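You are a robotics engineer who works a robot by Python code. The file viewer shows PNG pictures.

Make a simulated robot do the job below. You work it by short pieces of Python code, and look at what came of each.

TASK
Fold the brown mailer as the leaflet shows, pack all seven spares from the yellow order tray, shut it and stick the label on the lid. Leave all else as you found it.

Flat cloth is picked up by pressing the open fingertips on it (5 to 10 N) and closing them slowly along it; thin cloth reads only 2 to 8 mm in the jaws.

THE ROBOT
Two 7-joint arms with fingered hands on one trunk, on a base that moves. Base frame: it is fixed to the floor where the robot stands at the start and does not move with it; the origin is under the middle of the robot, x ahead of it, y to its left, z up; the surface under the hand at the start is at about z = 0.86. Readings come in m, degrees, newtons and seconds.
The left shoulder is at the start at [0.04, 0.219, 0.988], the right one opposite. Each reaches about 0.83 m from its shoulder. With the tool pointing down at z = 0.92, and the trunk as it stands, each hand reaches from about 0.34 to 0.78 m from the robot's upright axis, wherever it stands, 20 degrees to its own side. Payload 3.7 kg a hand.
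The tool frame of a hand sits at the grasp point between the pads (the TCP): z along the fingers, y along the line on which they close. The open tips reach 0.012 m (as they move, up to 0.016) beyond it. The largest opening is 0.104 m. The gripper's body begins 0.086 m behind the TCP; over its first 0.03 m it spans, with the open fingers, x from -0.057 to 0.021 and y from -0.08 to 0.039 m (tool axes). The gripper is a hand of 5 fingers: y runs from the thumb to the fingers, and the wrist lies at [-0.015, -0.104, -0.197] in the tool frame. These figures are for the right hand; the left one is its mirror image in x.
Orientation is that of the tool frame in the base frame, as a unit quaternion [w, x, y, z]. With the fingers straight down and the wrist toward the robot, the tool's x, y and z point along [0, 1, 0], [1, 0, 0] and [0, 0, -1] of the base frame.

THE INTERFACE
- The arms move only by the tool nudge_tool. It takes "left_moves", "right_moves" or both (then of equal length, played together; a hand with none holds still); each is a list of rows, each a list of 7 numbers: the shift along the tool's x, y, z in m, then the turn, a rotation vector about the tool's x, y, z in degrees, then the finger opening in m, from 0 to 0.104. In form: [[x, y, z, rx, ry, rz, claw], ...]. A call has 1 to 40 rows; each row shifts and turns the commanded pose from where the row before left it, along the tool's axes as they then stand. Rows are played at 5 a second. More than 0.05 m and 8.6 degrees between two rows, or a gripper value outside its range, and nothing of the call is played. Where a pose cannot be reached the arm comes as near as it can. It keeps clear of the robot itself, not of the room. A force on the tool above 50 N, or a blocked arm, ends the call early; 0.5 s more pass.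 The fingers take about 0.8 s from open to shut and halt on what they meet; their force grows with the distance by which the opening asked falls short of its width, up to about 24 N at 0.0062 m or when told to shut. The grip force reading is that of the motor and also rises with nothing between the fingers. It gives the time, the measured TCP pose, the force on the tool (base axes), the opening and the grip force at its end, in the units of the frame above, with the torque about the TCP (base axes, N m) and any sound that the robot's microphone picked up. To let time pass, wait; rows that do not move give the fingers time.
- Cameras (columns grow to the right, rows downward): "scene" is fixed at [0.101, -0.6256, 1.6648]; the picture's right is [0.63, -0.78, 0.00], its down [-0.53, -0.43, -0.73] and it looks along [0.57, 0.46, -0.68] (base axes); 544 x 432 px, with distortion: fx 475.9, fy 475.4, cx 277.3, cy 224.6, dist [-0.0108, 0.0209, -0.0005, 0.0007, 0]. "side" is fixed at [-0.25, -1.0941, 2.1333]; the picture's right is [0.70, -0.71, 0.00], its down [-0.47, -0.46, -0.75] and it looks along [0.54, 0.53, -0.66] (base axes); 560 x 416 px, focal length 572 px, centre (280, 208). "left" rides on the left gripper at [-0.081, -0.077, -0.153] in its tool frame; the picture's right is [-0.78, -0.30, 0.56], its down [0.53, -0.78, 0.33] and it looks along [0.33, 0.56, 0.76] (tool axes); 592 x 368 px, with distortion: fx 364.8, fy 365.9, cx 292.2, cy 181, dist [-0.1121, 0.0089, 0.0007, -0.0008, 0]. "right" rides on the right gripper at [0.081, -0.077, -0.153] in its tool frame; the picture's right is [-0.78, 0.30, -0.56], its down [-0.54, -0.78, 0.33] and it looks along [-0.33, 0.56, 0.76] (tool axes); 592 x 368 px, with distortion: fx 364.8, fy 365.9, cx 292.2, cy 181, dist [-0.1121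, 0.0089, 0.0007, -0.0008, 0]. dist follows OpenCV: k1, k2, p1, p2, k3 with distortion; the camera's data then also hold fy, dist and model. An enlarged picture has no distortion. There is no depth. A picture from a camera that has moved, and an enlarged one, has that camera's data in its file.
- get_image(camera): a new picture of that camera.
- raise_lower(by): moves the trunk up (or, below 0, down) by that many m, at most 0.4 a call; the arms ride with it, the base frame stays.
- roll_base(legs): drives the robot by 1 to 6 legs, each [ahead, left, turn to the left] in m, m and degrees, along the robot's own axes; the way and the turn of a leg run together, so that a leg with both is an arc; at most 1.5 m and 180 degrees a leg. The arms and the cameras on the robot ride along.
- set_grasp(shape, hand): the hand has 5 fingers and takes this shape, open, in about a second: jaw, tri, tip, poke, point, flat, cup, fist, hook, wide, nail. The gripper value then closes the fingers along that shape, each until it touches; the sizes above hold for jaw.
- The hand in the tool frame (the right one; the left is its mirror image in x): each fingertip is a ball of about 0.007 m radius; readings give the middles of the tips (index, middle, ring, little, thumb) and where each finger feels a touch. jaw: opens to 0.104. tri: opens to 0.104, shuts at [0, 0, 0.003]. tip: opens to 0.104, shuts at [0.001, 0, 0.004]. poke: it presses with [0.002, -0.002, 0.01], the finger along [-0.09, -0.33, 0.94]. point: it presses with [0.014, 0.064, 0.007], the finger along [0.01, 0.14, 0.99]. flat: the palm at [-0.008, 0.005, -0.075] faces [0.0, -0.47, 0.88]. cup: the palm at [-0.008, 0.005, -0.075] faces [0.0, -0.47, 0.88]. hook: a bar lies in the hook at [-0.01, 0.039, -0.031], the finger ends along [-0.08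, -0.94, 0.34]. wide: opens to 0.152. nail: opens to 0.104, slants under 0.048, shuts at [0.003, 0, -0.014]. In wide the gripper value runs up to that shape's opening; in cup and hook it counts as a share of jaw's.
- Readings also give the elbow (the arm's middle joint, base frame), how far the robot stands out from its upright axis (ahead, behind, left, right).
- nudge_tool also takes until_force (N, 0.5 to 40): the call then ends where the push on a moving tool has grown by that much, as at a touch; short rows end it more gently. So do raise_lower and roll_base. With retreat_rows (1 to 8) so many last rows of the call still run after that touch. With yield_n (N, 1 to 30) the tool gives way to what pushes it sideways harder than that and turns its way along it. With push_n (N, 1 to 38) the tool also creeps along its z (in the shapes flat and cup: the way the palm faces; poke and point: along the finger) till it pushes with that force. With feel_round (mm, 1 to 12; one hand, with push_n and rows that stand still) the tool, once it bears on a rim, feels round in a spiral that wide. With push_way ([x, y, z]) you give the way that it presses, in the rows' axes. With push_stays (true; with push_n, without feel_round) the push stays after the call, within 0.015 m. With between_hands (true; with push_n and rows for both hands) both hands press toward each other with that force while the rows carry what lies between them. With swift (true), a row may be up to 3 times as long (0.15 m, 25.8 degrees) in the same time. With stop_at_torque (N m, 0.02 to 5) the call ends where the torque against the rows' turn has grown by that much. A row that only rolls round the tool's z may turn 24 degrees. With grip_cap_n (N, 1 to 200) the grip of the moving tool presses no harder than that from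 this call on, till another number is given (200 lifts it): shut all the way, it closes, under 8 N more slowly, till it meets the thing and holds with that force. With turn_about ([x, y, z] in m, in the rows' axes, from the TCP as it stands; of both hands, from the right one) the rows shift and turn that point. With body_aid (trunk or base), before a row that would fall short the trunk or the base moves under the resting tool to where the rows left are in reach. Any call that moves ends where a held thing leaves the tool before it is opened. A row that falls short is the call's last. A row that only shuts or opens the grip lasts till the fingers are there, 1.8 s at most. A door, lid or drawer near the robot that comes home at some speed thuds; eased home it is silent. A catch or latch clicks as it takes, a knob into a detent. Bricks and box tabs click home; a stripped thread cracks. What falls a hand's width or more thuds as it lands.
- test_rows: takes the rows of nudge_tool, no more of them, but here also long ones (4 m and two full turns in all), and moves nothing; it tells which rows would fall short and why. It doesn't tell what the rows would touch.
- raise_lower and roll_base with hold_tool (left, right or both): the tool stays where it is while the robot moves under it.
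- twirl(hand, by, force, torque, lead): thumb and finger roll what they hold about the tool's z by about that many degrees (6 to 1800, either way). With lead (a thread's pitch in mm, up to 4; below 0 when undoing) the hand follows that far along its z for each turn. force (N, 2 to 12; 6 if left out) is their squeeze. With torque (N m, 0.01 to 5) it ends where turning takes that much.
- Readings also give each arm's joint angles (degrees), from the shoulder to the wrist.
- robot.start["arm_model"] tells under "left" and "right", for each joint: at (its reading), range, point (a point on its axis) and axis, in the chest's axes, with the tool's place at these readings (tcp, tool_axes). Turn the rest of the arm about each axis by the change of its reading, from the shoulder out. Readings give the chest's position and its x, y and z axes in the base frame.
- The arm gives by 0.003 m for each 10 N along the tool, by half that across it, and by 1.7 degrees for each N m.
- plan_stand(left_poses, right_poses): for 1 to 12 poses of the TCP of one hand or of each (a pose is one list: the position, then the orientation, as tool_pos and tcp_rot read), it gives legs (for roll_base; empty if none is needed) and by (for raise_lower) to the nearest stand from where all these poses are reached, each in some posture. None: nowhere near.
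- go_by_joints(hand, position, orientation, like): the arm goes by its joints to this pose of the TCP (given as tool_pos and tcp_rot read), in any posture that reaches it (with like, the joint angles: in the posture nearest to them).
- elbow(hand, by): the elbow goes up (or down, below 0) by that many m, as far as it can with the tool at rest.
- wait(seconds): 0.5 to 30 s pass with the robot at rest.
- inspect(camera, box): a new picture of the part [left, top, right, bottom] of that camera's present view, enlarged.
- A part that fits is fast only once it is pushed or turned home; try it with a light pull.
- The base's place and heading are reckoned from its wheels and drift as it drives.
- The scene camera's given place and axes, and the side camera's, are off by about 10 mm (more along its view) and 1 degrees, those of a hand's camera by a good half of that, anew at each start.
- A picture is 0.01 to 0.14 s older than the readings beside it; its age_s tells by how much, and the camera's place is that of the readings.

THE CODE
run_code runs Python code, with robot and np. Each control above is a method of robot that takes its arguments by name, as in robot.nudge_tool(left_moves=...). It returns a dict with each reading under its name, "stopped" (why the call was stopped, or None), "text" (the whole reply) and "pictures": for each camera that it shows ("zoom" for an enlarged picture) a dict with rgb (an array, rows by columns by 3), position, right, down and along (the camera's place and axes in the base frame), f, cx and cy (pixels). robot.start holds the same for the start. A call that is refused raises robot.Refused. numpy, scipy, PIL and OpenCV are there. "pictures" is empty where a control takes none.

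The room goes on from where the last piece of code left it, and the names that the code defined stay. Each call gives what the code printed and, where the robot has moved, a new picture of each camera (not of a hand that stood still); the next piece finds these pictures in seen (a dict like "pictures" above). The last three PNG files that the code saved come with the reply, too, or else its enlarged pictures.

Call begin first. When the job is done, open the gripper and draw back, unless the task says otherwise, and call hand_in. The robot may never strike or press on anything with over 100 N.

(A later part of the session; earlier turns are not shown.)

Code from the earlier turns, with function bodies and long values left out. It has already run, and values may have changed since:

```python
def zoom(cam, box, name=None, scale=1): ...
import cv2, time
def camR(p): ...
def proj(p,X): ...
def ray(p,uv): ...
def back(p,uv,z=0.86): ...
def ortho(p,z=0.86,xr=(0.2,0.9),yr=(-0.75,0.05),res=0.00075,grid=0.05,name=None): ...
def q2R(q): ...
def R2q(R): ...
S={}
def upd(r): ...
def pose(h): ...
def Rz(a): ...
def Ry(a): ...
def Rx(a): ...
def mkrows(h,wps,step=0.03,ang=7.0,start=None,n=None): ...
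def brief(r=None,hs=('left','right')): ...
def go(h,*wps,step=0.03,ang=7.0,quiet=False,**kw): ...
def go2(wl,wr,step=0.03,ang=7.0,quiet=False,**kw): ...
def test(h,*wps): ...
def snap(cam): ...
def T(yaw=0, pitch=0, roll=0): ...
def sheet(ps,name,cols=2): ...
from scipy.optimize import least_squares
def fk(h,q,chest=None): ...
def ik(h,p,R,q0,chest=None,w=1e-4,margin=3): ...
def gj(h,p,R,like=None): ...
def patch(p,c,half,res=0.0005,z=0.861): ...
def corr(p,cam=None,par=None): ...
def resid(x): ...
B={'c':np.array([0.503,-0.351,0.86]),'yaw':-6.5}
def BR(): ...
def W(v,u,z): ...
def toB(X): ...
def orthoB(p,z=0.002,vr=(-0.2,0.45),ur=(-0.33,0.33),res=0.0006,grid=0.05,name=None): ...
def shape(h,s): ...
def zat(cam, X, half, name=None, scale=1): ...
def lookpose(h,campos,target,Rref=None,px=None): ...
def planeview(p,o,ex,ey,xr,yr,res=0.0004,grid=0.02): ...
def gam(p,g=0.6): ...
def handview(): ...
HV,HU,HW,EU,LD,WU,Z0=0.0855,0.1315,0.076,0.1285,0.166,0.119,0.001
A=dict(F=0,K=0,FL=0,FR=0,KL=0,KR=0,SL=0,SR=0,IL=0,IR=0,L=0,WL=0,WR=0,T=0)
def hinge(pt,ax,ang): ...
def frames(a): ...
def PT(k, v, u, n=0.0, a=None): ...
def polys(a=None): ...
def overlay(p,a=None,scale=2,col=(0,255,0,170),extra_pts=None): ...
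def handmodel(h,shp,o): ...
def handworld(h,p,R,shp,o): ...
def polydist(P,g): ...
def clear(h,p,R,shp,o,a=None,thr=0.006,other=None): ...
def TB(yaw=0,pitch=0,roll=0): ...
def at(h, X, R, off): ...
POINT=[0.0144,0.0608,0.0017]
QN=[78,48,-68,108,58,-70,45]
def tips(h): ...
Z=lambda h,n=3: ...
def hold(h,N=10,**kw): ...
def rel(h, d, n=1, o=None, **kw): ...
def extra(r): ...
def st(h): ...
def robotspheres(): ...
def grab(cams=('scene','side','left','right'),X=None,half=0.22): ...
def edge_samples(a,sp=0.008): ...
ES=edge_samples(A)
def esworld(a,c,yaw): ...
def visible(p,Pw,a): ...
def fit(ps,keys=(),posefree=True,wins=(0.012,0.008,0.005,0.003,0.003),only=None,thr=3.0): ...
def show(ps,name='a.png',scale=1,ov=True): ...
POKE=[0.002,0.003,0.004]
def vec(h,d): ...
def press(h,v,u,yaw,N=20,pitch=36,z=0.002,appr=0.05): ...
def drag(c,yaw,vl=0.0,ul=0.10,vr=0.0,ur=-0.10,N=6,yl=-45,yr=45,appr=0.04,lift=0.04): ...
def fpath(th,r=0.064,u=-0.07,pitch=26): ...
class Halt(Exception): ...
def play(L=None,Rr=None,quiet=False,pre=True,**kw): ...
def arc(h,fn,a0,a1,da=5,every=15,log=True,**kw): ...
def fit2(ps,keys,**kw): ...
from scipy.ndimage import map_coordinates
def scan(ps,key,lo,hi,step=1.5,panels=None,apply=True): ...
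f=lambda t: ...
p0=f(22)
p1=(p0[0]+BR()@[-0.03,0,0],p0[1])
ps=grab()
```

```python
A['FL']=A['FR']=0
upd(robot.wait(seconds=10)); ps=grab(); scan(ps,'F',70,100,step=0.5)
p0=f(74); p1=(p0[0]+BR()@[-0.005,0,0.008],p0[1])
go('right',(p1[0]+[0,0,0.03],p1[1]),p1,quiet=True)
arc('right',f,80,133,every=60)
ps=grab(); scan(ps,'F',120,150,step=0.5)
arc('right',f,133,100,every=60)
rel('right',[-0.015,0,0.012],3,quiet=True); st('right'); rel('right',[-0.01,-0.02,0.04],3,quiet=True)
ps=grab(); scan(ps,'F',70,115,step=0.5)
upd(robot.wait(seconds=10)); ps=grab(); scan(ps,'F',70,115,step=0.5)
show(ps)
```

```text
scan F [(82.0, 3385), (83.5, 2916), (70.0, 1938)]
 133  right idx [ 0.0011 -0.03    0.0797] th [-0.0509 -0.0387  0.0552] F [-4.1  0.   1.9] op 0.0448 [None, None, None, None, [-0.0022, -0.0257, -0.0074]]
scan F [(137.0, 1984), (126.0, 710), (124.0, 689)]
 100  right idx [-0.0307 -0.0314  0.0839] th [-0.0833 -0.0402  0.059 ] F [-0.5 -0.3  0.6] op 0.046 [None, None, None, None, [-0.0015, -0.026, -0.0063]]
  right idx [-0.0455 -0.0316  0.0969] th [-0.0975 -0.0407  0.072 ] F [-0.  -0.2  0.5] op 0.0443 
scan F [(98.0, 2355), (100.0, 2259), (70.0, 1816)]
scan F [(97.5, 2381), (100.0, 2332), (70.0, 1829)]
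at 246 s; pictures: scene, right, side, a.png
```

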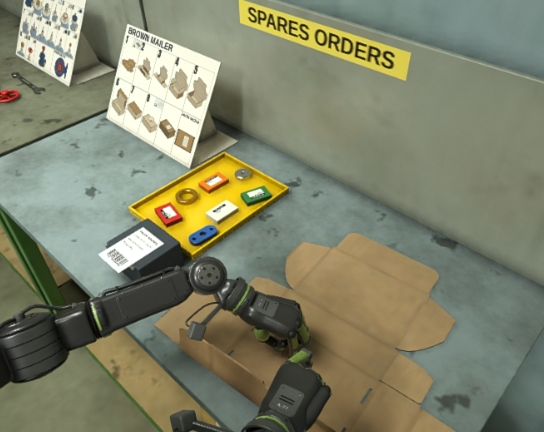

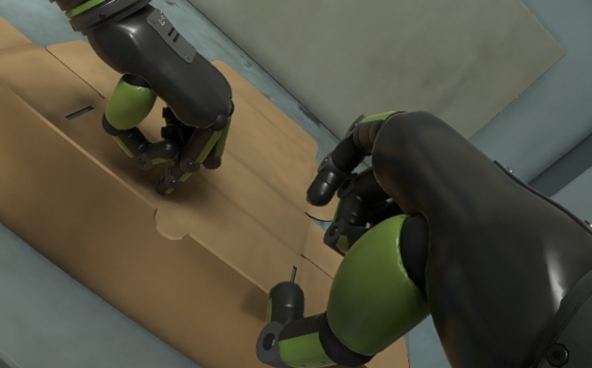

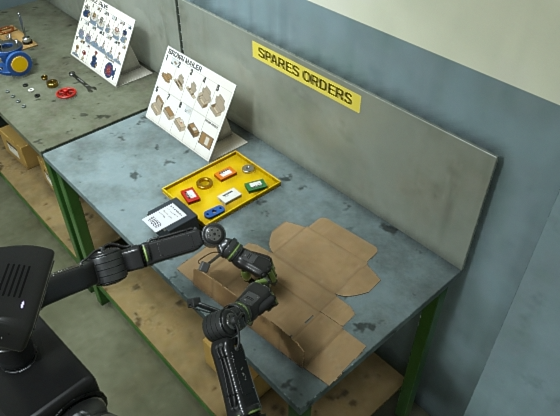

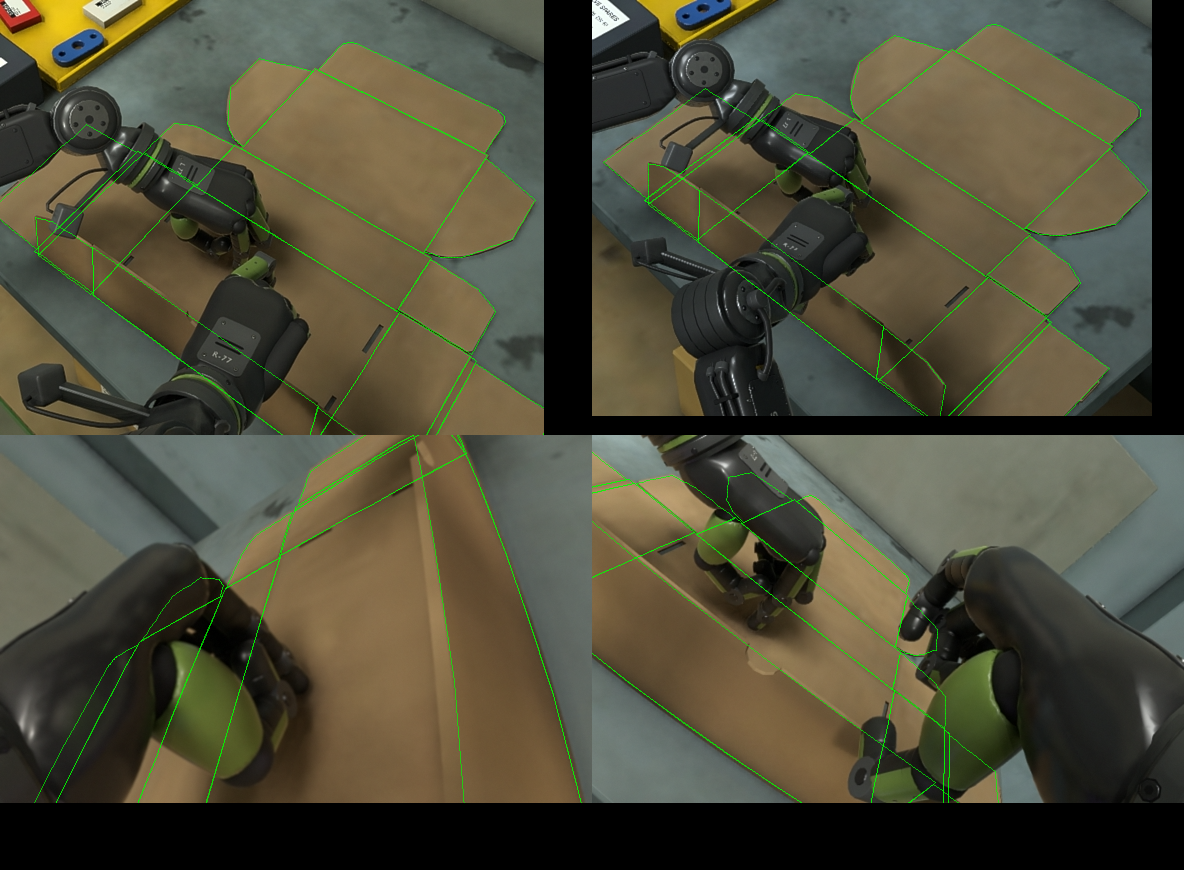

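```python
TY=-3.1; TC=np.array([0.296,-0.645,0.86])  # table front right corner
def tabledist(P):
    Q=(P-TC)@Rz(TY); lo=np.array([0,0,-0.09]); hi=np.array([0.68,1.5,0])
    d=np.maximum(np.maximum(lo-Q,Q-hi),0); ins=np.minimum(Q-lo,hi-Q).min(1)
    return np.where(ins>0,-ins,np.linalg.norm(d,axis=1))
def dispdist(P):
    lo=np.array([0.375,0.0,0.86]); hi=np.array([0.53,0.125,0.94]); return np.linalg.norm(np.maximum(np.maximum(lo-P,P-hi),0),axis=1)
def clear(h,p,R,shp,o,a=None,thr=0.006,other=None,q=None,chest=None):
    P,r,N=handworld(h,p,R,shp,o); out={}
    if q is not None:
        pts=fk(h,q,chest)[2]; l=np.r_[np.linspace(pts[1],pts[3],8),np.linspace(pts[3],pts[5],10)]
        P=np.r_[P,l]; r=np.r_[r,[0.065]*9,[0.05]*9]; N=np.r_[N,['arm']*18]
    def rec(k,d):
        for n in np.unique(N):
            m=d[N==n].min()
            if m<thr: out[n+'-'+k]=round(m*1000,1)
    for k,g in polys(a).items(): rec(k,polydist(P,g)-r-0.001)
    rec('table',tabledist(P)-r); rec('disp',dispdist(P)-r)
    if other is not None:
        P2,r2,N2=handworld(*other); D=np.linalg.norm(P[:,None]-P2[None],axis=2)-r[:,None]-r2[None]
        i,j=np.unravel_index(D.argmin(),D.shape); out['hands %s/%s'%(N[i],N2[j])]=round(D.min()*1000)
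    return {k:float(v) for k,v in out.items()}
def ORI(z,y):  # tool axes from finger direction z and approximate y, in box axes
    z=np.array(z,float); z/=np.linalg.norm(z); y=np.array(y,float); y-=z*(y@z); y/=np.linalg.norm(y)
    return BR()@np.c_[np.cross(y,z),y,z]
Bsave=dict(B); B['c']=np.array([0.45,-0.435,0.86]); B['yaw']=-25
def kmodel(K): e=min(max(K/39,0),1); return {'K':K,'L':20*e,'WR':16*e,'F':95}
def kpath(K):
    a=kmodel(K); t=np.clip(K/100,0,1)
    return at('right',PT('WR',0.258,-0.170,-0.0085,a),ORI([0,1,-0.1-0.25*t],[1,0,0.5*t]),POINT)
for ch in([-0.06,-0.42,1.08],[-0.04,-0.45,1.13]):
  q=[50,40,-30,80,0,20,0]
  for K in(-3,0,20,45,70,90,105):
    pr=kpath(K); q,e=ik('right',*pr,q,chest=ch); print(K,q.round(0),round(e,4),fk('right',q,ch)[2][3],clear('right',*pr,'point',0,kmodel(K),q=q,chest=ch,thr=0.01))
  pl=at('left',W(-0.04,0.08,0.009),TB(-80,20),POKE); q,e=ik('left',*pl,QN,chest=ch); print(q.round(0),e,clear('left',*pl,'poke',0,kmodel(105),q=q,chest=ch,thr=0.012))
B.update(Bsave)
```

```text
-3 [ 43.  56. -67.  78.  47.  18. 107.] 0.0 [ 0.118  -0.8901  0.9474] {'index-WR': -0.9, 'thumb-WR': 3.6}
0 [ 44.  57. -67.  80.  47.  17. 108.] 0.0 [ 0.1172 -0.8926  0.9515] {'index-WR': -1.2, 'thumb-WR': 3.1}
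20 [ 44.  64. -58.  93.  47.   7. 103.] 0.0 [ 0.096  -0.9136  0.9763] {'index-WR': -1.1, 'thumb-WR': 5.2}
45 [ 25.  68. -32. 112.  37.  -6. 106.] 0.0 [ 0.0508 -0.9275  0.9738] {'index-WR': 0.3}
70 [  6.  69. -11. 127.  29. -13. 107.] 0.0 [ 0.0116 -0.9323  0.9686] {'index-WR': 0.7}
90 [-12.  67.   3. 137.  23. -16. 104.] 0.0 [-0.0252 -0.9284  0.955 ] {'index-WR': 0.6}
105 [-23.  66.   7. 141.   8. -12. 112.] 0.0079 [-0.0507 -0.9267  0.9548] {'index-WR': 0.5, 'thumb-WR': 8.8}
[ 60.  24. -41.  67. 105. -92. -70.] 7.417771046714516e-06 {'index-base': 0.1, 'thumb-F': 11.7, 'thumb-FL': 9.5, 'index-table': 2.1}
-3 [ 33.  51. -60.  78.  48.  19.  98.] 0.0 [ 0.1271 -0.9016  0.9584] {'index-WR': -0.9, 'thumb-WR': 3.6}
0 [ 34.  52. -60.  79.  49.  18.  98.] 0.0 [ 0.1259 -0.9045  0.9616] {'index-WR': -1.2, 'thumb-WR': 3.1}
20 [ 27.  57. -44.  95.  48.   5.  91.] 0.0 [ 0.0995 -0.9237  0.9725] {'index-WR': -1.1, 'thumb-WR': 5.2}
45 [ 10.  57. -20. 115.  38. -10.  92.] 0.0 [ 0.0522 -0.928   0.9576] {'index-WR': 0.3}
70 [ -3.  55.  -8. 129.  30. -16.  91.] 0.0 [ 0.0113 -0.9262  0.9478] {'index-WR': 0.7}
90 [-15.  52.  -3. 139.  23. -18.  88.] 0.0 [-0.0295 -0.9178  0.9384] {'index-WR': 0.6}
105 [-23.  52.  -4. 141.   8. -12.  95.] 0.0076 [-0.0584 -0.9158  0.9425] {'index-WR': 0.5, 'thumb-WR': 8.8}
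[ 53.  29. -41.  70. 106. -90. -75.] 7.167013285682078e-06 {'index-base': 0.1, 'thumb-F': 11.7, 'thumb-FL': 9.5, 'index-table': 2.1}
at 246 s; pictures: none, as the robot has not moved
```

```python
rel('left',[0.01,0.02,0.10],4,quiet=True); rel('right',[0,-0.06,0.04],3,quiet=True)
shape('right','poke')
go2([(W(0.05,0.19,0.14),TB(-50,25))],[(W(0.05,-0.05,0.16),TB(30,25))],quiet=True)
r=upd(robot.roll_base(legs=[[0.06,-0.09,0]])); print(r['stopped'],S['robot x, y, heading'],S['chest position']); brief()
ps=grab(); b0=dict(B); fit2(ps[:2],['F']); fit2(ps[2:],['F']); show(ps)
for h,s in(('left',1),('right',-1)):
  for v,yaw in((0.06,70),(0.11,55)):
    p=at(h,W(v,s*0.09,0.009),TB(-s*yaw,36),POKE); q,e=ik(h,*p,S[h+'_joint angles']); print(h,v,q.round(0),round(e,4),clear(h,*p,'poke',0,thr=0.02,q=q))
```

```text
right poke 0.0 [[0.0025, 0.0037, 0.0035], [-0.0086, -0.004, -0.0418], [-0.0246, -0.0073, -0.049], [-0.0378, -0.0096, -0.0554], [0.0113, 0.0016, -0.038]]
None [-0.1103, -0.414, 0.3] [-0.108, -0.412, 1.1345]
  left p [ 0.5553 -0.2629  1.0013] F [-0.3  0.5 -1.4] M [0.02 0.02 0.  ] op 0.0 gf 0.1 q [ 71.  37. -54.  71.  93. -50. -28.]
  right p [ 0.565  -0.4998  1.0215] F [0.4 0.1 0.1] M [ 0.01  0.   -0.04] op 0.0 gf 0.1 q [ 64.  25. -41.  81.  52. -57.   6.]
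fit c [ 0.455  -0.3624] yaw 1.8 {'F': 98.3} med 0.34 n 869
fit c [ 0.4547 -0.3639] yaw 1.6 {'F': 98.3} med 0.49 n 342
left 0.06 [ 51.  29. -37.  55. 114. -62. -77.] 0.0 {'index-base': 1.0, 'thumb-base': 11.7, 'index-K': 17.2, 'cam-FL': 7.5, 'thumb-SL': 11.7, 'index-table': 3.0, 'thumb-table': 13.7}
left 0.11 [ 51.  28. -38.  57. 108. -46. -68.] 0.0 {'thumb-base': 11.7, 'index-K': 1.0, 'thumb-K': 11.7, 'cam-FL': 3.3, 'thumb-KL': 13.3, 'thumb-SL': 11.7, 'index-table': 3.0, 'thumb-table': 13.7}
right 0.06 [ 49.  12. -19.  54.  90. -68. -73.] 0.0 {'index-base': 1.0, 'thumb-base': 11.7, 'index-K': 17.2, 'cam-FR': 7.5, 'thumb-SR': 11.7, 'index-table': 3.0, 'thumb-table': 13.7}
right 0.11 [ 49.  11. -22.  54.  84. -51. -64.] 0.0 {'thumb-base': 11.7, 'index-K': 1.0, 'thumb-K': 11.7, 'cam-FR': 3.3, 'thumb-KR': 13.3, 'thumb-SR': 11.7, 'index-table': 3.0, 'thumb-table': 13.7}
at 255 s; pictures: scene, right, left, side, a.png
```

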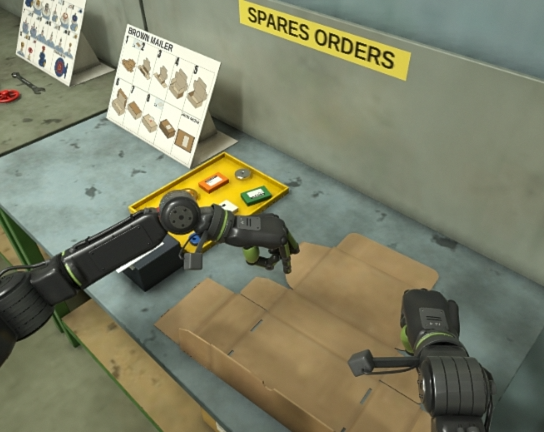

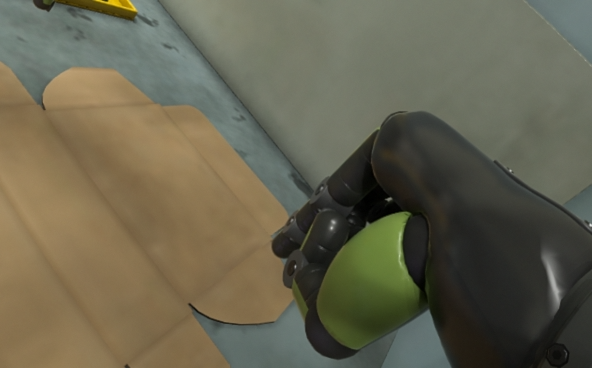

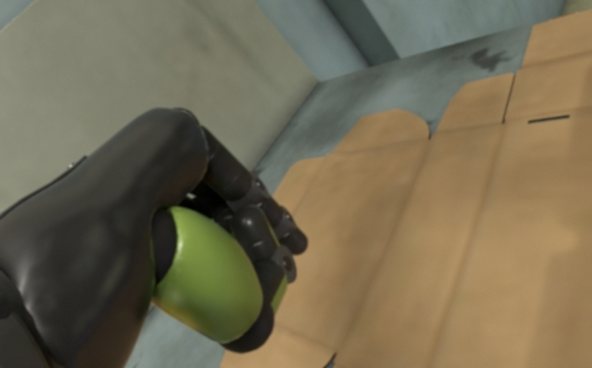

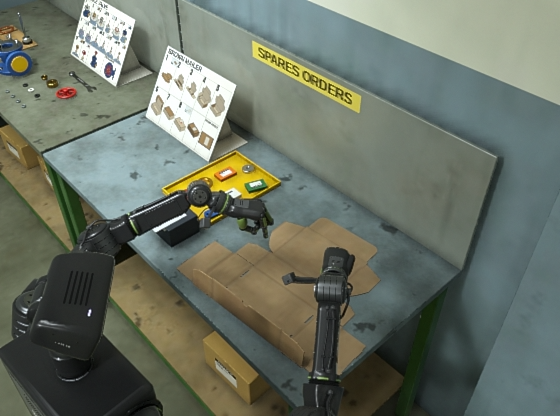

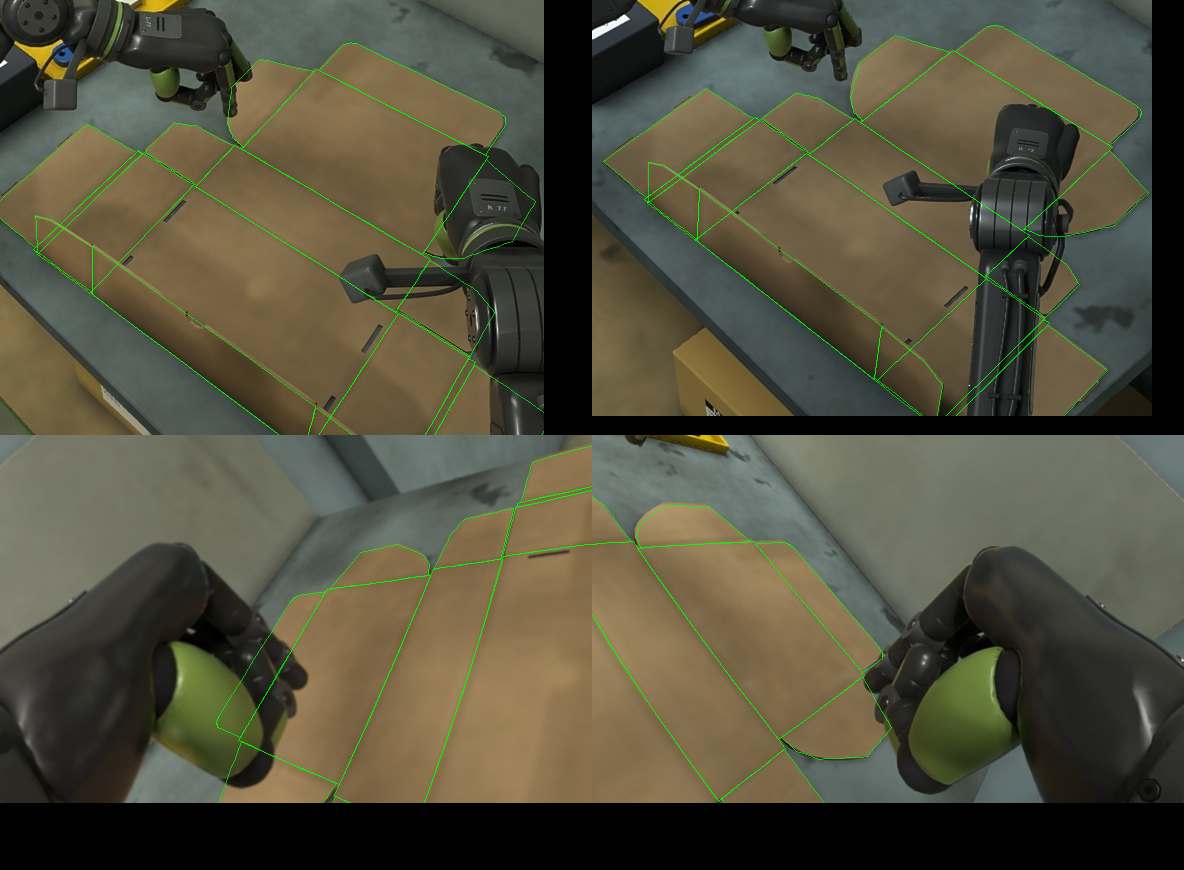

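```python
shape('left','point'); shape('right','point')
TIPOFF={'poke':POKE,'point':[0.0144,0.0608,0.0017]}
def press(h,v,u,yaw,N=20,pitch=None,z=0.002,appr=0.05,roll=0,chk=True):
    shp=S[h+'_shape']; pitch={'poke':36,'point':10}[shp] if pitch is None else pitch
    p=at(h,W(v,u,z+0.007+0.010),TB(yaw,pitch,roll),TIPOFF[shp])
    if chk:
        c=clear(h,*p,shp,0,thr=0.005)
        if c: print('clear',c)
    go(h,(p[0]+[0,0,appr],p[1]),p,quiet=True)
    r=rel(h,[0,0,-0.02],5,until_force=3,quiet=True)
    hold(h,N,quiet=True,push_way=vec(h,[0,0,-1])); st(h)
def dragrows(h,c,yaw,n,turn=1.0):
    p,R=pose(h); tip=tips(h)[0]; off=R.T@(tip-p); wps=[]
    for t in np.linspace(0,1,n+1)[1:]:
        Rt=Rz((yaw-B['yaw'])*t); X=B['c']+(c-B['c'])*t+Rt@(tip-B['c']); Rh=Rz((yaw-B['yaw'])*t*turn)@R; wps.append((X-Rh@off,Rh))
    return mkrows(h,wps,n=[1]*n)
def drag(c,yaw,N=6,lift=0.04,turn=1.0):
    c=np.r_[c,B['c'][2]]; n=int(max(np.linalg.norm(c-B['c'])/0.008,abs(yaw-B['yaw'])/2))+1
    play(dragrows('left',c,yaw,n,turn),dragrows('right',c,yaw,n,turn),push_n=N,push_way=vec('right',[0,0,-1]))
    B['c']=c; B['yaw']=yaw
    up=lambda h:[(pose(h)[0]+[0,0,lift],None)]
    if lift: go2(up('left'),up('right'),quiet=True)
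pl=at('left',W(0.05,0.10,0.009),TB(-30,10),TIPOFF['point']); pr=at('right',W(0.05,-0.10,0.009),TB(40,10),TIPOFF['point'])
print(clear('left',*pl,'point',0,thr=0.02,other=('right',*pr,'point',0)))
press('left',0.05,0.10,-30,6); press('right',0.05,-0.10,40,6)
drag([0.448,-0.437],-26,turn=0.6)
ps=grab(); fit2(ps,[],wins=(0.02,0.012,0.008,0.005,0.003,0.003)); show(ps)
```

```text
left point 0.0 [[-0.0131, 0.0599, 0.0023], [0.0099, -0.0069, -0.0538], [0.0251, -0.0094, -0.0585], [0.0373, -0.0119, -0.0622], [-0.0198, 0.0339, -0.0276]]
right point 0.0 [[0.0142, 0.0647, -0.0006], [-0.0096, -0.0073, -0.0538], [-0.0258, -0.0109, -0.0569], [-0.0379, -0.0092, -0.0606], [0.0182, 0.0333, -0.0269]]
{'index-base': -0.3, 'palm-FL': 19.4, 'index-table': 1.7, 'hands index/index': 186.0}
  left idx [0.0539 0.0984 0.0076] th [0.0205 0.1144 0.0269] F [-0.6  0.   3.7] op 0.0957 [[-0.0138, 0.0634, 0.0046], None, None, None, None]
  right idx [ 0.0536 -0.1     0.0083] th [ 0.0219 -0.1198  0.028 ] F [-0.8 -1.4  5.2] op 0.0002 [[0.0136, 0.0622, 0.0058], None, None, None, None]
  left p [ 0.5059 -0.3166  0.8548] F [-1.   2.1  5.7] M [-0.33 -0.18  0.06] op 0.096 gf 0.1 q [ 64.  33. -66.  78.  72. -46.  -7.]
  right p [ 0.402  -0.587   0.8548] F [1.8 1.5 6.3] M [ 0.22 -0.29  0.  ] op 0.0002 gf 0.0 q [ 34.  47. -39. 114.  41. -61.  23.]
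fit c [ 0.4433 -0.456 ] yaw -20.8 {} med 0.83 n 314
at 274 s; pictures: scene, right, left, side, a.png
```

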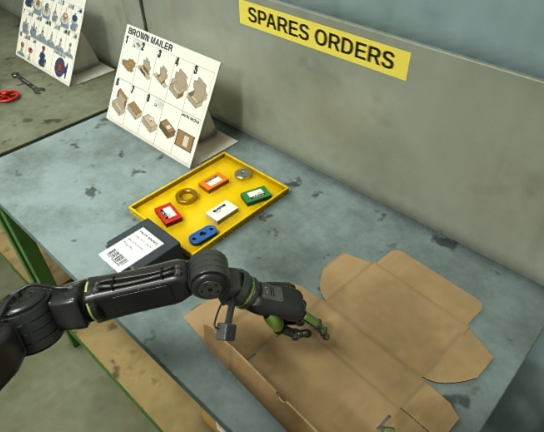

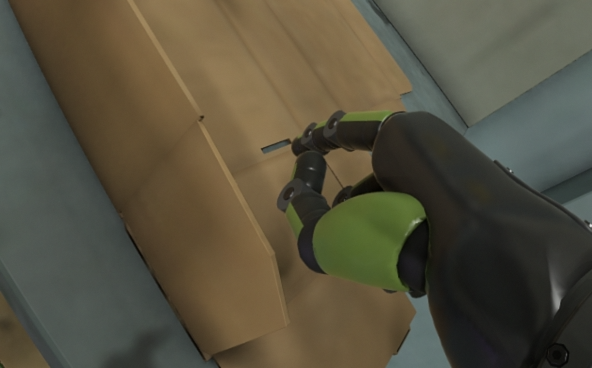

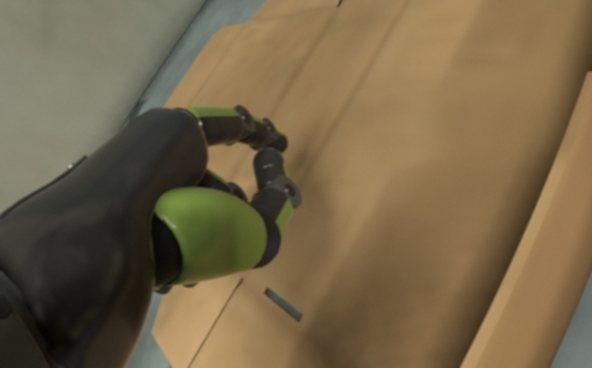

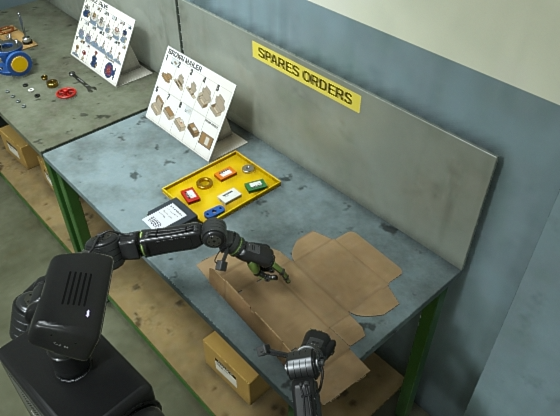

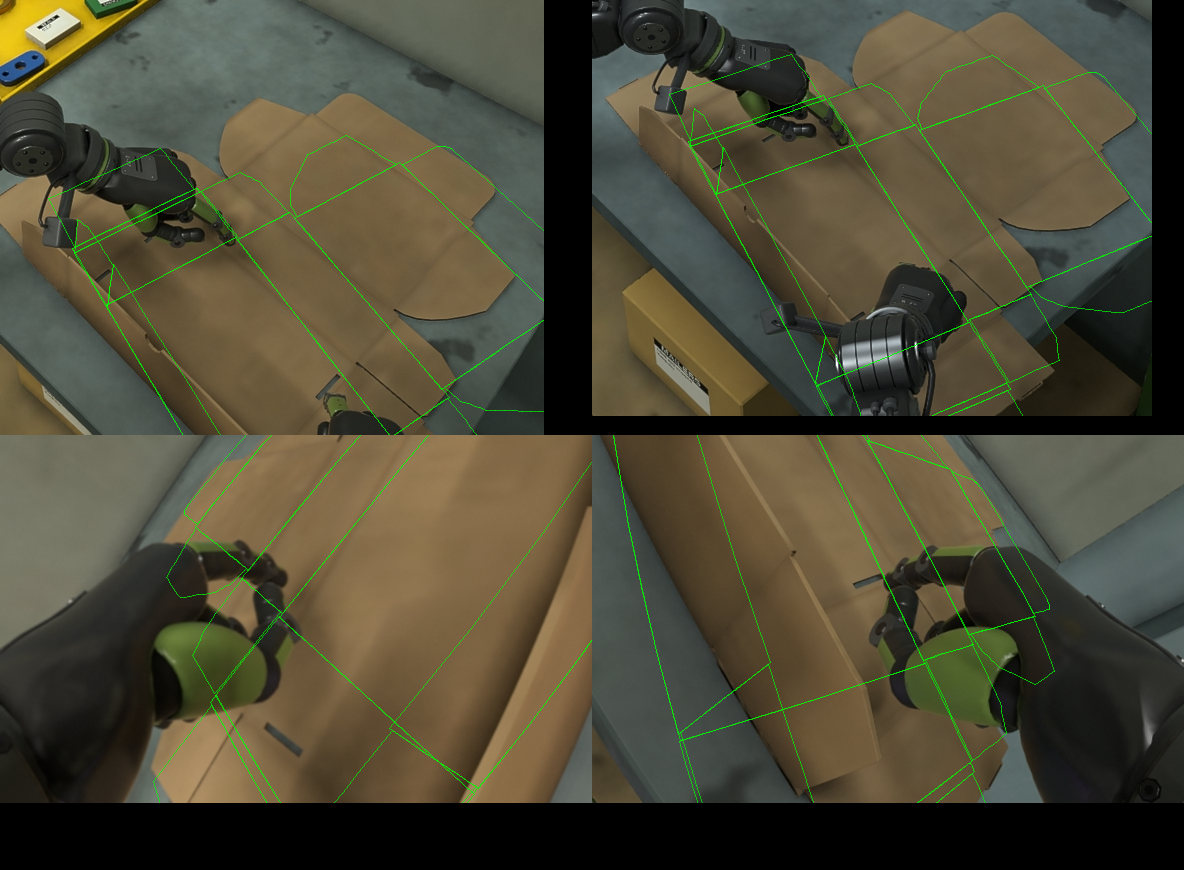

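```python
def initpose(p,picks):
    # picks: (panel,v,u,(px,py))
    def f(x):
        B['c']=np.r_[x[:2],0.86]; B['yaw']=x[2]*100
        return np.concatenate([proj(p,PT(k,v,u))-np.array(px) for k,v,u,px in picks])
    s=least_squares(f,np.r_[B['c'][:2],B['yaw']/100]); f(s.x); print('init',B,abs(s.fun).max())
initpose(corr(seen['scene'],'scene'),[('WR',0.299,-0.188,(493,358)),('WL',0.299,0.188,(346,253))])
fit2(ps,['F']); show(ps)
```

```text
init {'c': array([ 0.455 , -0.4018,  0.86  ]), 'yaw': np.float64(-9.12847730548845)} 1.007469601562832
fit c [ 0.4549 -0.4058] yaw -7.9 {'F': 98.2} med 0.38 n 1111
at 274 s; pictures: a.png
```

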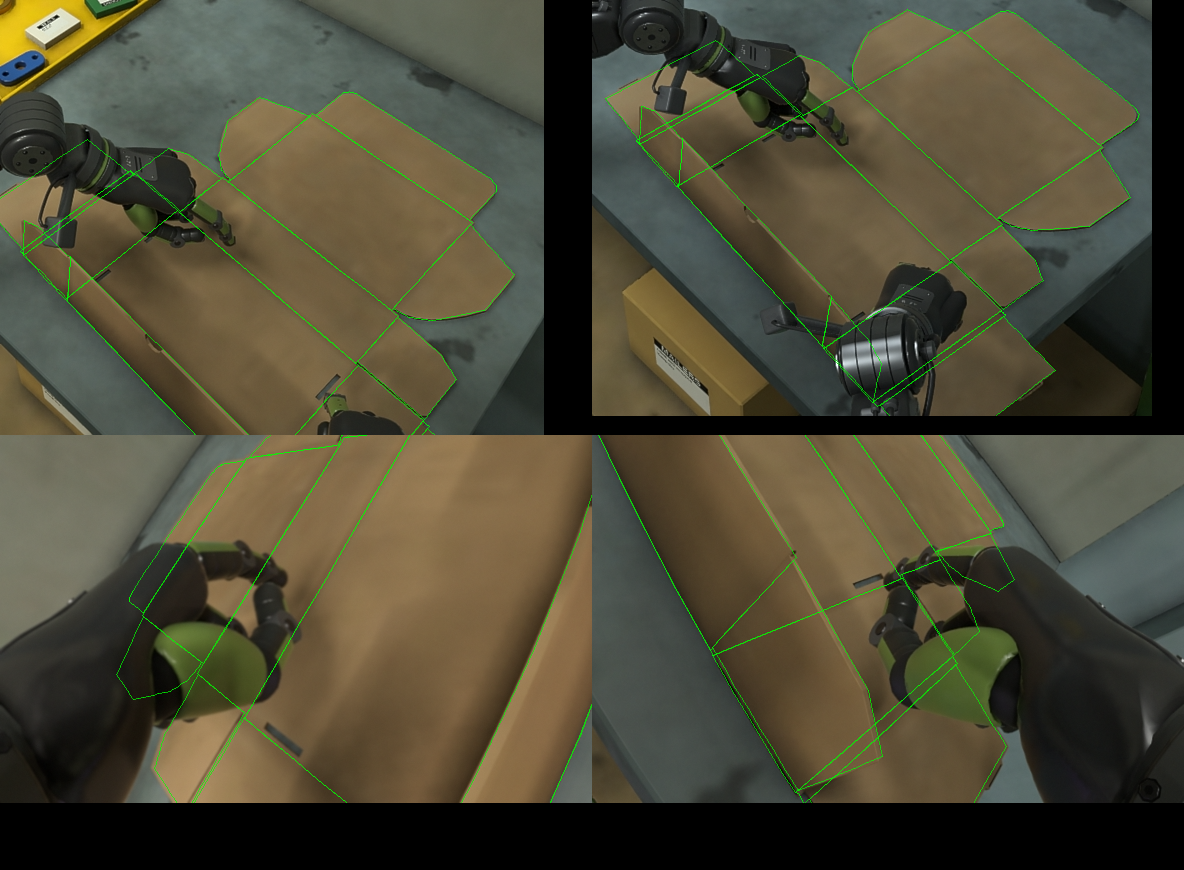

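```python
go2([(pose('left')[0]+[0,0,0.09],None)],[(pose('right')[0]+[0,0,0.10],None),(W(0.0,-0.30,0.16),TB(40,15))],quiet=True)
shape('left','jaw')
def grip(h,o,n=4,**kw):
    r=play([[0,0,0,0,0,0,o]]*n if h=='left' else None,[[0,0,0,0,0,0,o]]*n if h=='right' else None,quiet=True,**kw); st(h); return r
pg=(W(-HV+0.003,0.04,0.056),TB(0,0))
print(clear('left',*pg,'jaw',0.04,thr=0.012))
go('left',(pg[0]+[0,0,0.07],pg[1],0.04),pg,step=0.02)
grip('left',0.0,grip_cap_n=15); print(S['left_finger_force'])
def carry(h,c,yaw,dz=0.0,step=0.01):
    c=np.r_[c,B['c'][2]]; n=int(max(np.linalg.norm(c-B['c'])/step,abs(yaw-B['yaw'])/2.5))+1
    p,R=pose(h); wps=[]
    for t in np.linspace(0,1,n+1)[1:]:
        Rt=Rz((yaw-B['yaw'])*t); wps.append((B['c']+(c-B['c'])*t+Rt@(p-B['c'])+[0,0,dz],Rt@R))
    rows=mkrows(h,wps,n=[1]*n); play(rows if h=='left' else None,rows if h=='right' else None)
    B['c']=c; B['yaw']=yaw
A['F']=92
carry('left',[0.450,-0.437],-25.5,dz=0.001)
ps=grab(); fit2(ps,['F'],wins=(0.02,0.012,0.008,0.005,0.003,0.003)); show(ps)
```

```text
left jaw 0.0958 [[-0.0059, 0.0568, 0.0038], [0.011, 0.0538, 0.0051], [0.0281, 0.05, 0.0016], [0.0433, 0.0459, -0.0133], [-0.0019, -0.052, 0.0041]]
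{'f2-F': 11.8}
  left p [ 0.3791 -0.3516  0.9134] F [ 0.1 -0.3  1.4] M [-0.01 -0.02  0.03] op 0.0404 gf 0.2 q [ 72.  31. -74. 113.  43. -88.  67.]
  left idx [-0.0784  0.0368  0.0486] th [-0.0915  0.0422  0.05  ] F [-0.2 -0.6  1.1] op 0.0 [[-0.0067, -0.0001, 0.0035], [0.0108, -0.001, 0.0033], [0.026, -0.0018, 0.001], [0.0434, -0.0019, -0.012], [0.0, -0.0044, 0.0021]]
15.1
  left p [ 0.3961 -0.3637  0.9155] F [-0.3 -0.5 -1.2] M [ 0.01 -0.06  0.11] op 0.0 gf 15.5 q [ 73.  33. -74. 108.  52. -75.  47.]
fit c [ 0.4619 -0.4174] yaw -29.1 {'F': 101.2} med 0.62 n 305
at 285 s; pictures: scene, right, left, side, a.png
```

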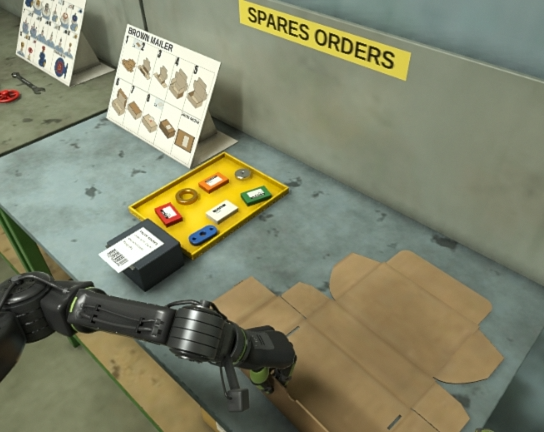

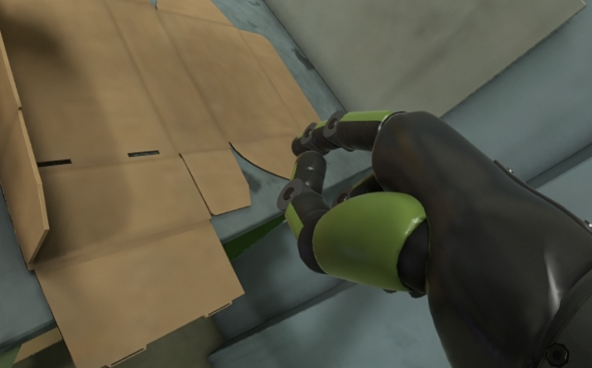

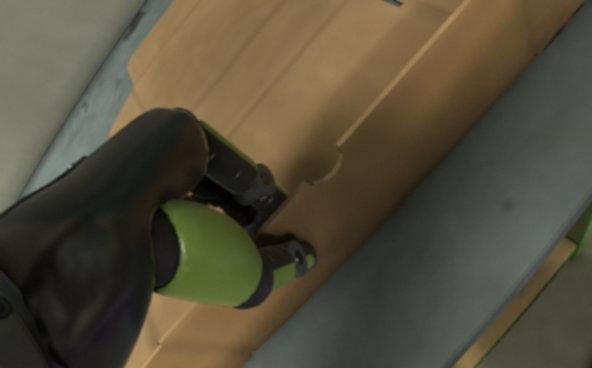

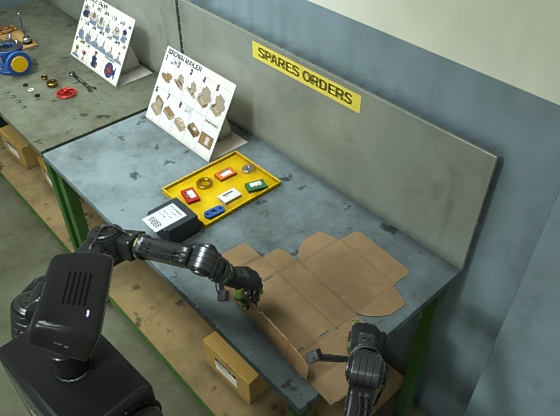

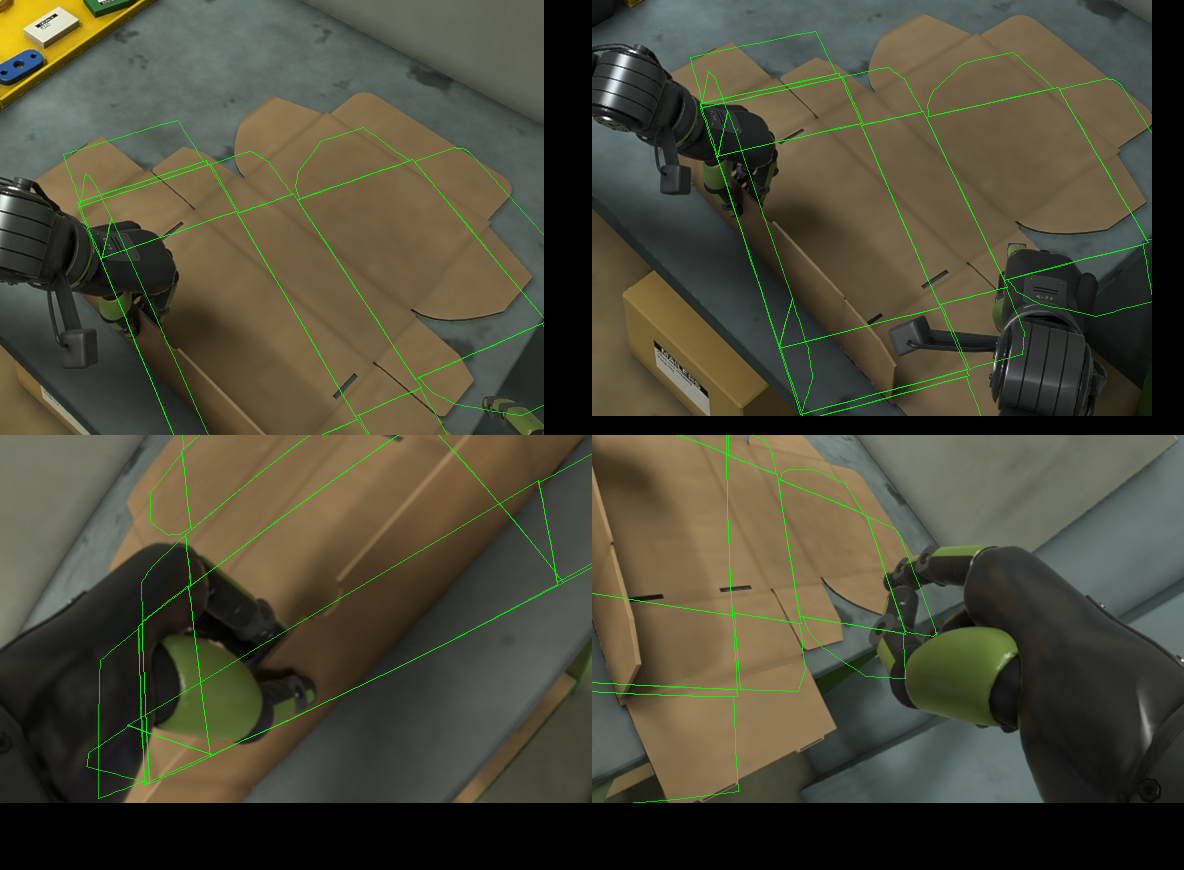

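```python
A['F']=92
initpose(corr(seen['scene'],'scene'),[('WR',0.299,-0.188,(503,358)),('WL',0.299,0.188,(354,253))])
fit2(ps,['F']); show(ps)
p=at('right',W(0.082+0.016,-0.275,-0.004),TB(20,-3),TIPOFF['point'])
print(clear('right',*p,'point',0,thr=0.02,other=('left',*pose('left'),'jaw',0.0)), toB(pose('left')[0]))
```

```text
init {'c': array([ 0.4667, -0.4166,  0.86  ]), 'yaw': np.float64(-9.081947786634084)} 0.9731246935493232
fit c [ 0.4681 -0.4189] yaw -8.3 {'F': 96.5} med 0.47 n 1456
{'index-IR': 9.3, 'thumb-IR': 16.2, 'hands cam/cam': 231.0} [-0.0792  0.0441  0.0555]
at 285 s; pictures: a.png
```

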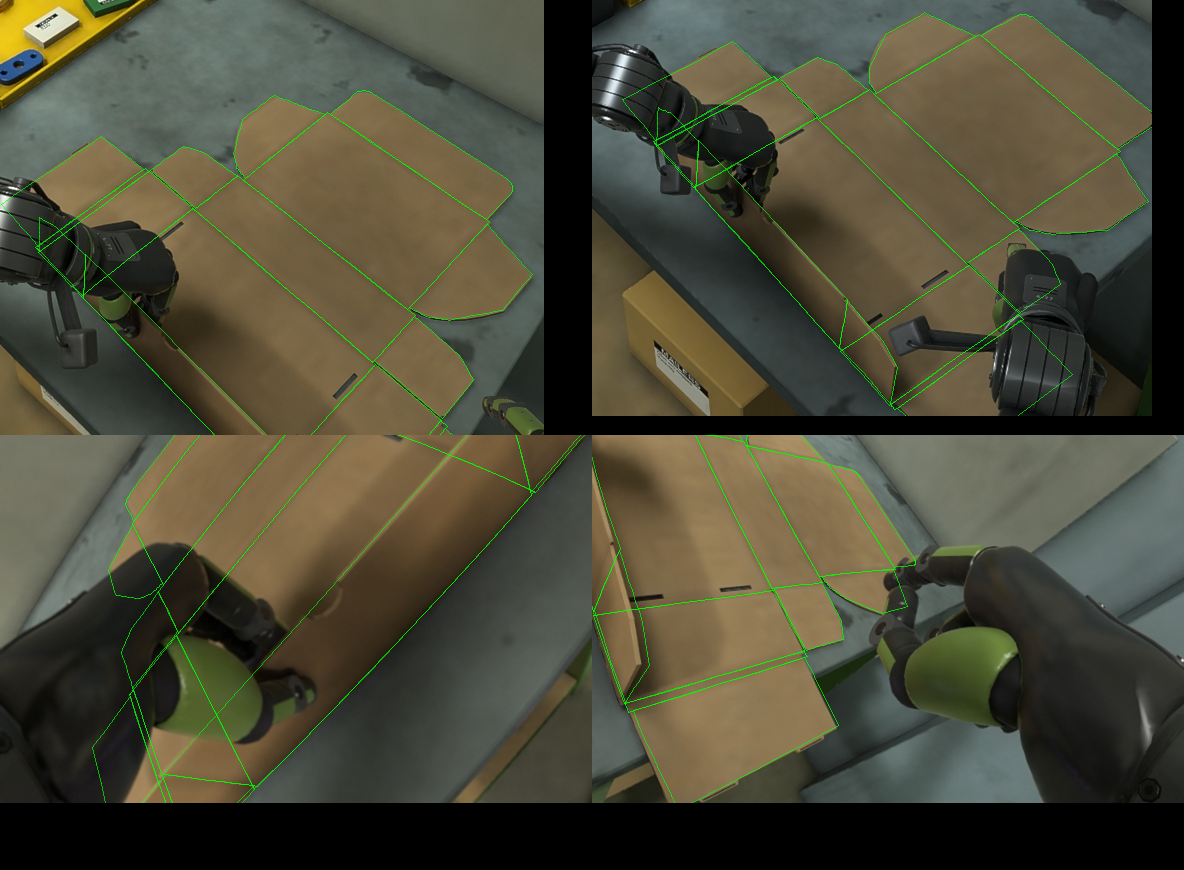

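```python
go('right',(p[0]+[0,0,0.06],p[1]),p,step=0.02,quiet=True)
piv=pose('left')[0].copy(); piv[2]=0.86; dy=-17.5
tip=W(0.082+0.007,-0.275,-0.004); wps=[at('right',piv+Rz(t)@(tip-piv),Rz(t*0.5)@p[1],TIPOFF['point']) for t in np.linspace(0,dy,15)]
go('right',*wps); st('right')
B['c']=piv+Rz(dy)@(B['c']-piv); B['yaw']+=dy
rel('right',[0.015,0,0],2,quiet=True); rel('right',[0.0,-0.03,0.08],3,quiet=True)
ps=grab(); fit2(ps,['F'],wins=(0.02,0.012,0.008,0.005,0.003,0.003)); show(ps)
```

```text
right p [ 0.3479 -0.7425  0.8613] F [ 0.3 -0.6  0.1] M [-0.02  0.02 -0.03] op 0.0002 gf 0.1 q [ 28.  67. -30. 116.  52. -70.  35.]
  right idx [-0.0125 -0.3119 -0.0026] th [-0.0443 -0.3128  0.0265] F [ 0.4 -0.6  0.1] op 0.0002 [[0.0172, 0.0575, -0.0052], None, None, None, None]
fit c [ 0.4552 -0.4317] yaw -22.4 {'F': 93.0} med 0.37 n 1059
at 292 s; pictures: scene, right, side, a.png
```

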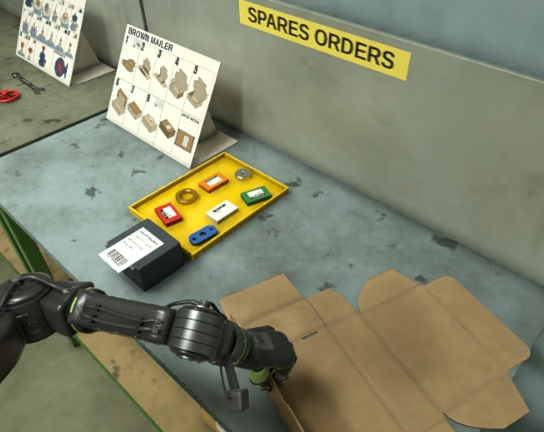

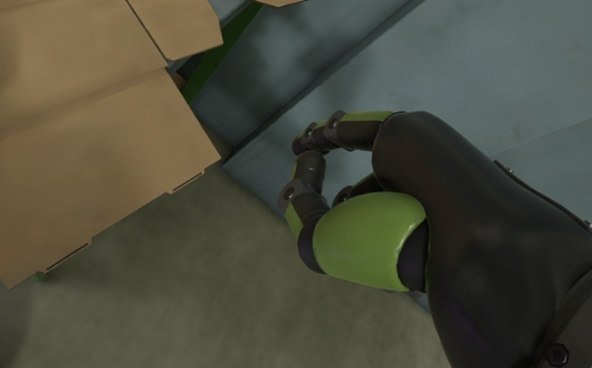

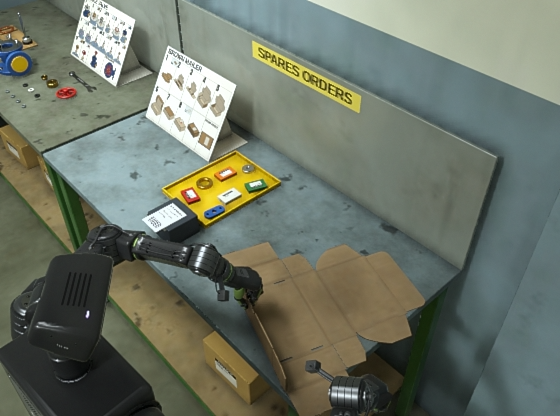

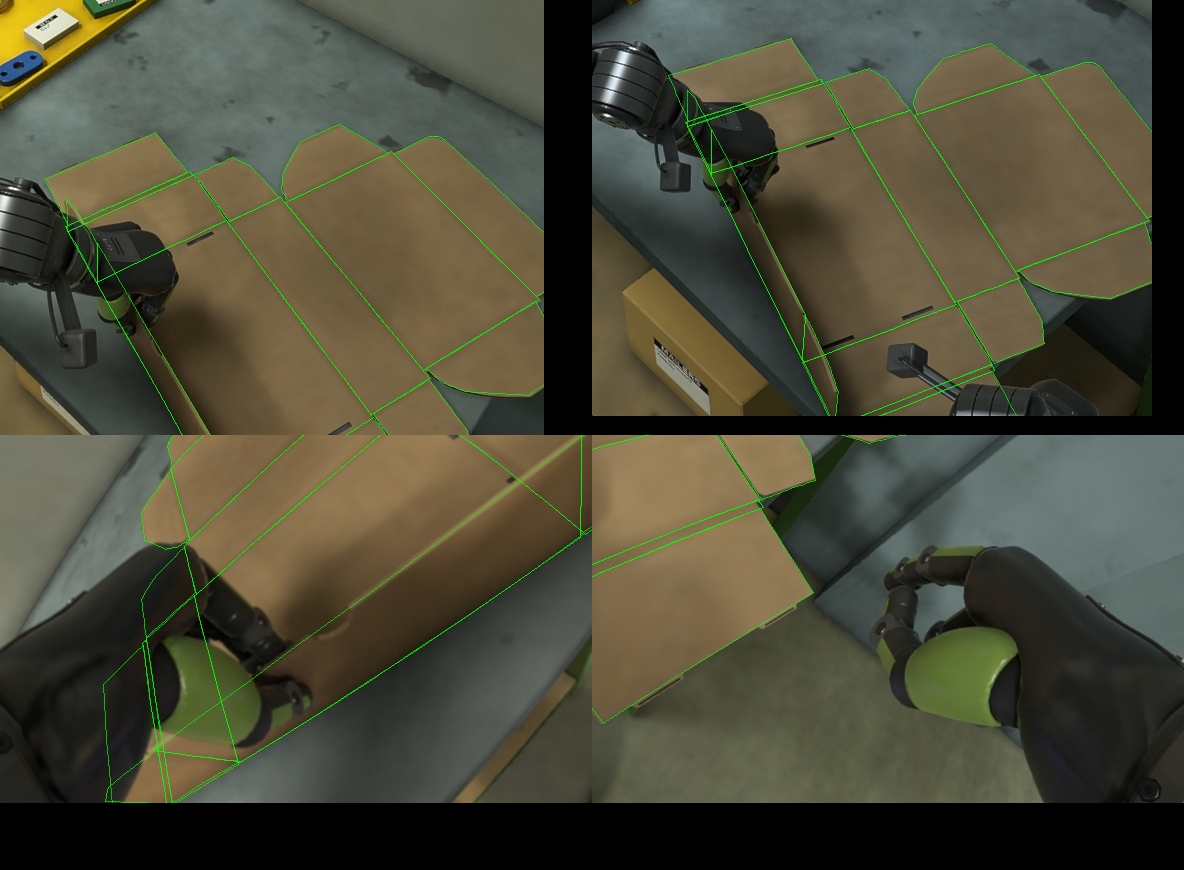

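```python
orthoB(zat('side',W(0.2,-0.2,0),0.15),z=0.0,vr=(0.0,0.42),ur=(-0.35,0.0),res=0.0005,grid=0.02,name='a.png')
print('edge in box frame',[toB(TC+Rz(TY)@[x,0,0]) for x in(0.2,0.3,0.4)])
def kpath(K,v=0.265,u=-0.171):
    a=kmodel(K); t=np.clip(K/100,0,1)
    return at('right',PT('WR',v,u,-0.0085,a),ORI([-0.35*t,1,-0.1-0.35*t],[1,0,0.7*t]),TIPOFF['point'])
q=[50,50,-60,80,40,20,100]
for K in(-4,0,20,45,70,90,105):
    pr=kpath(K); q,e=ik('right',*pr,q); print(K,q.round(0),round(e,4),fk('right',q)[2][3],clear('right',*pr,'point',0,kmodel(K),q=q,thr=0.015))
```

```text
edge in box frame [array([ 0.1227, -0.1919,  0.    ]), array([ 0.2171, -0.1589,  0.    ]), array([ 0.3115, -0.1259,  0.    ])]
-4 [ 54.  35. -81.  35.  29.  39. 131.] 0.0 [ 0.1538 -0.7944  0.9812] {'index-WR': -0.8, 'thumb-WR': 3.0}
0 [ 55.  37. -81.  39.  29.  36. 131.] 0.0 [ 0.1509 -0.8042  0.9879] {'index-WR': -1.1, 'thumb-WR': 2.4}
20 [ 62.  49. -83.  58.  25.  31. 130.] 0.0 [ 0.1309 -0.8536  1.0329] {'index-WR': -0.5, 'thumb-WR': 7.2}
45 [ 66.  62. -83.  80.  20.  25. 127.] 0.0 [ 0.085  -0.8998  1.0721] {'index-WR': 0.8, 'thumb-WR': 12.7}
70 [ 67.  70. -83.  94.  16.  26. 123.] 0.0 [ 0.0477 -0.9213  1.0896] {'index-WR': 0.7, 'thumb-WR': 13.8}
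90 [ 63.  76. -82. 103.  16.  27. 116.] 0.0 [ 0.0209 -0.9315  1.0955] {'index-WR': 0.6, 'thumb-WR': 14.4}
105 [ 58.  78. -81. 108.  19.  28. 107.] 0.0 [ 0.0041 -0.9361  1.0961] {'index-WR': 0.5, 'thumb-WR': 14.9}
at 292 s; pictures: a.png
```

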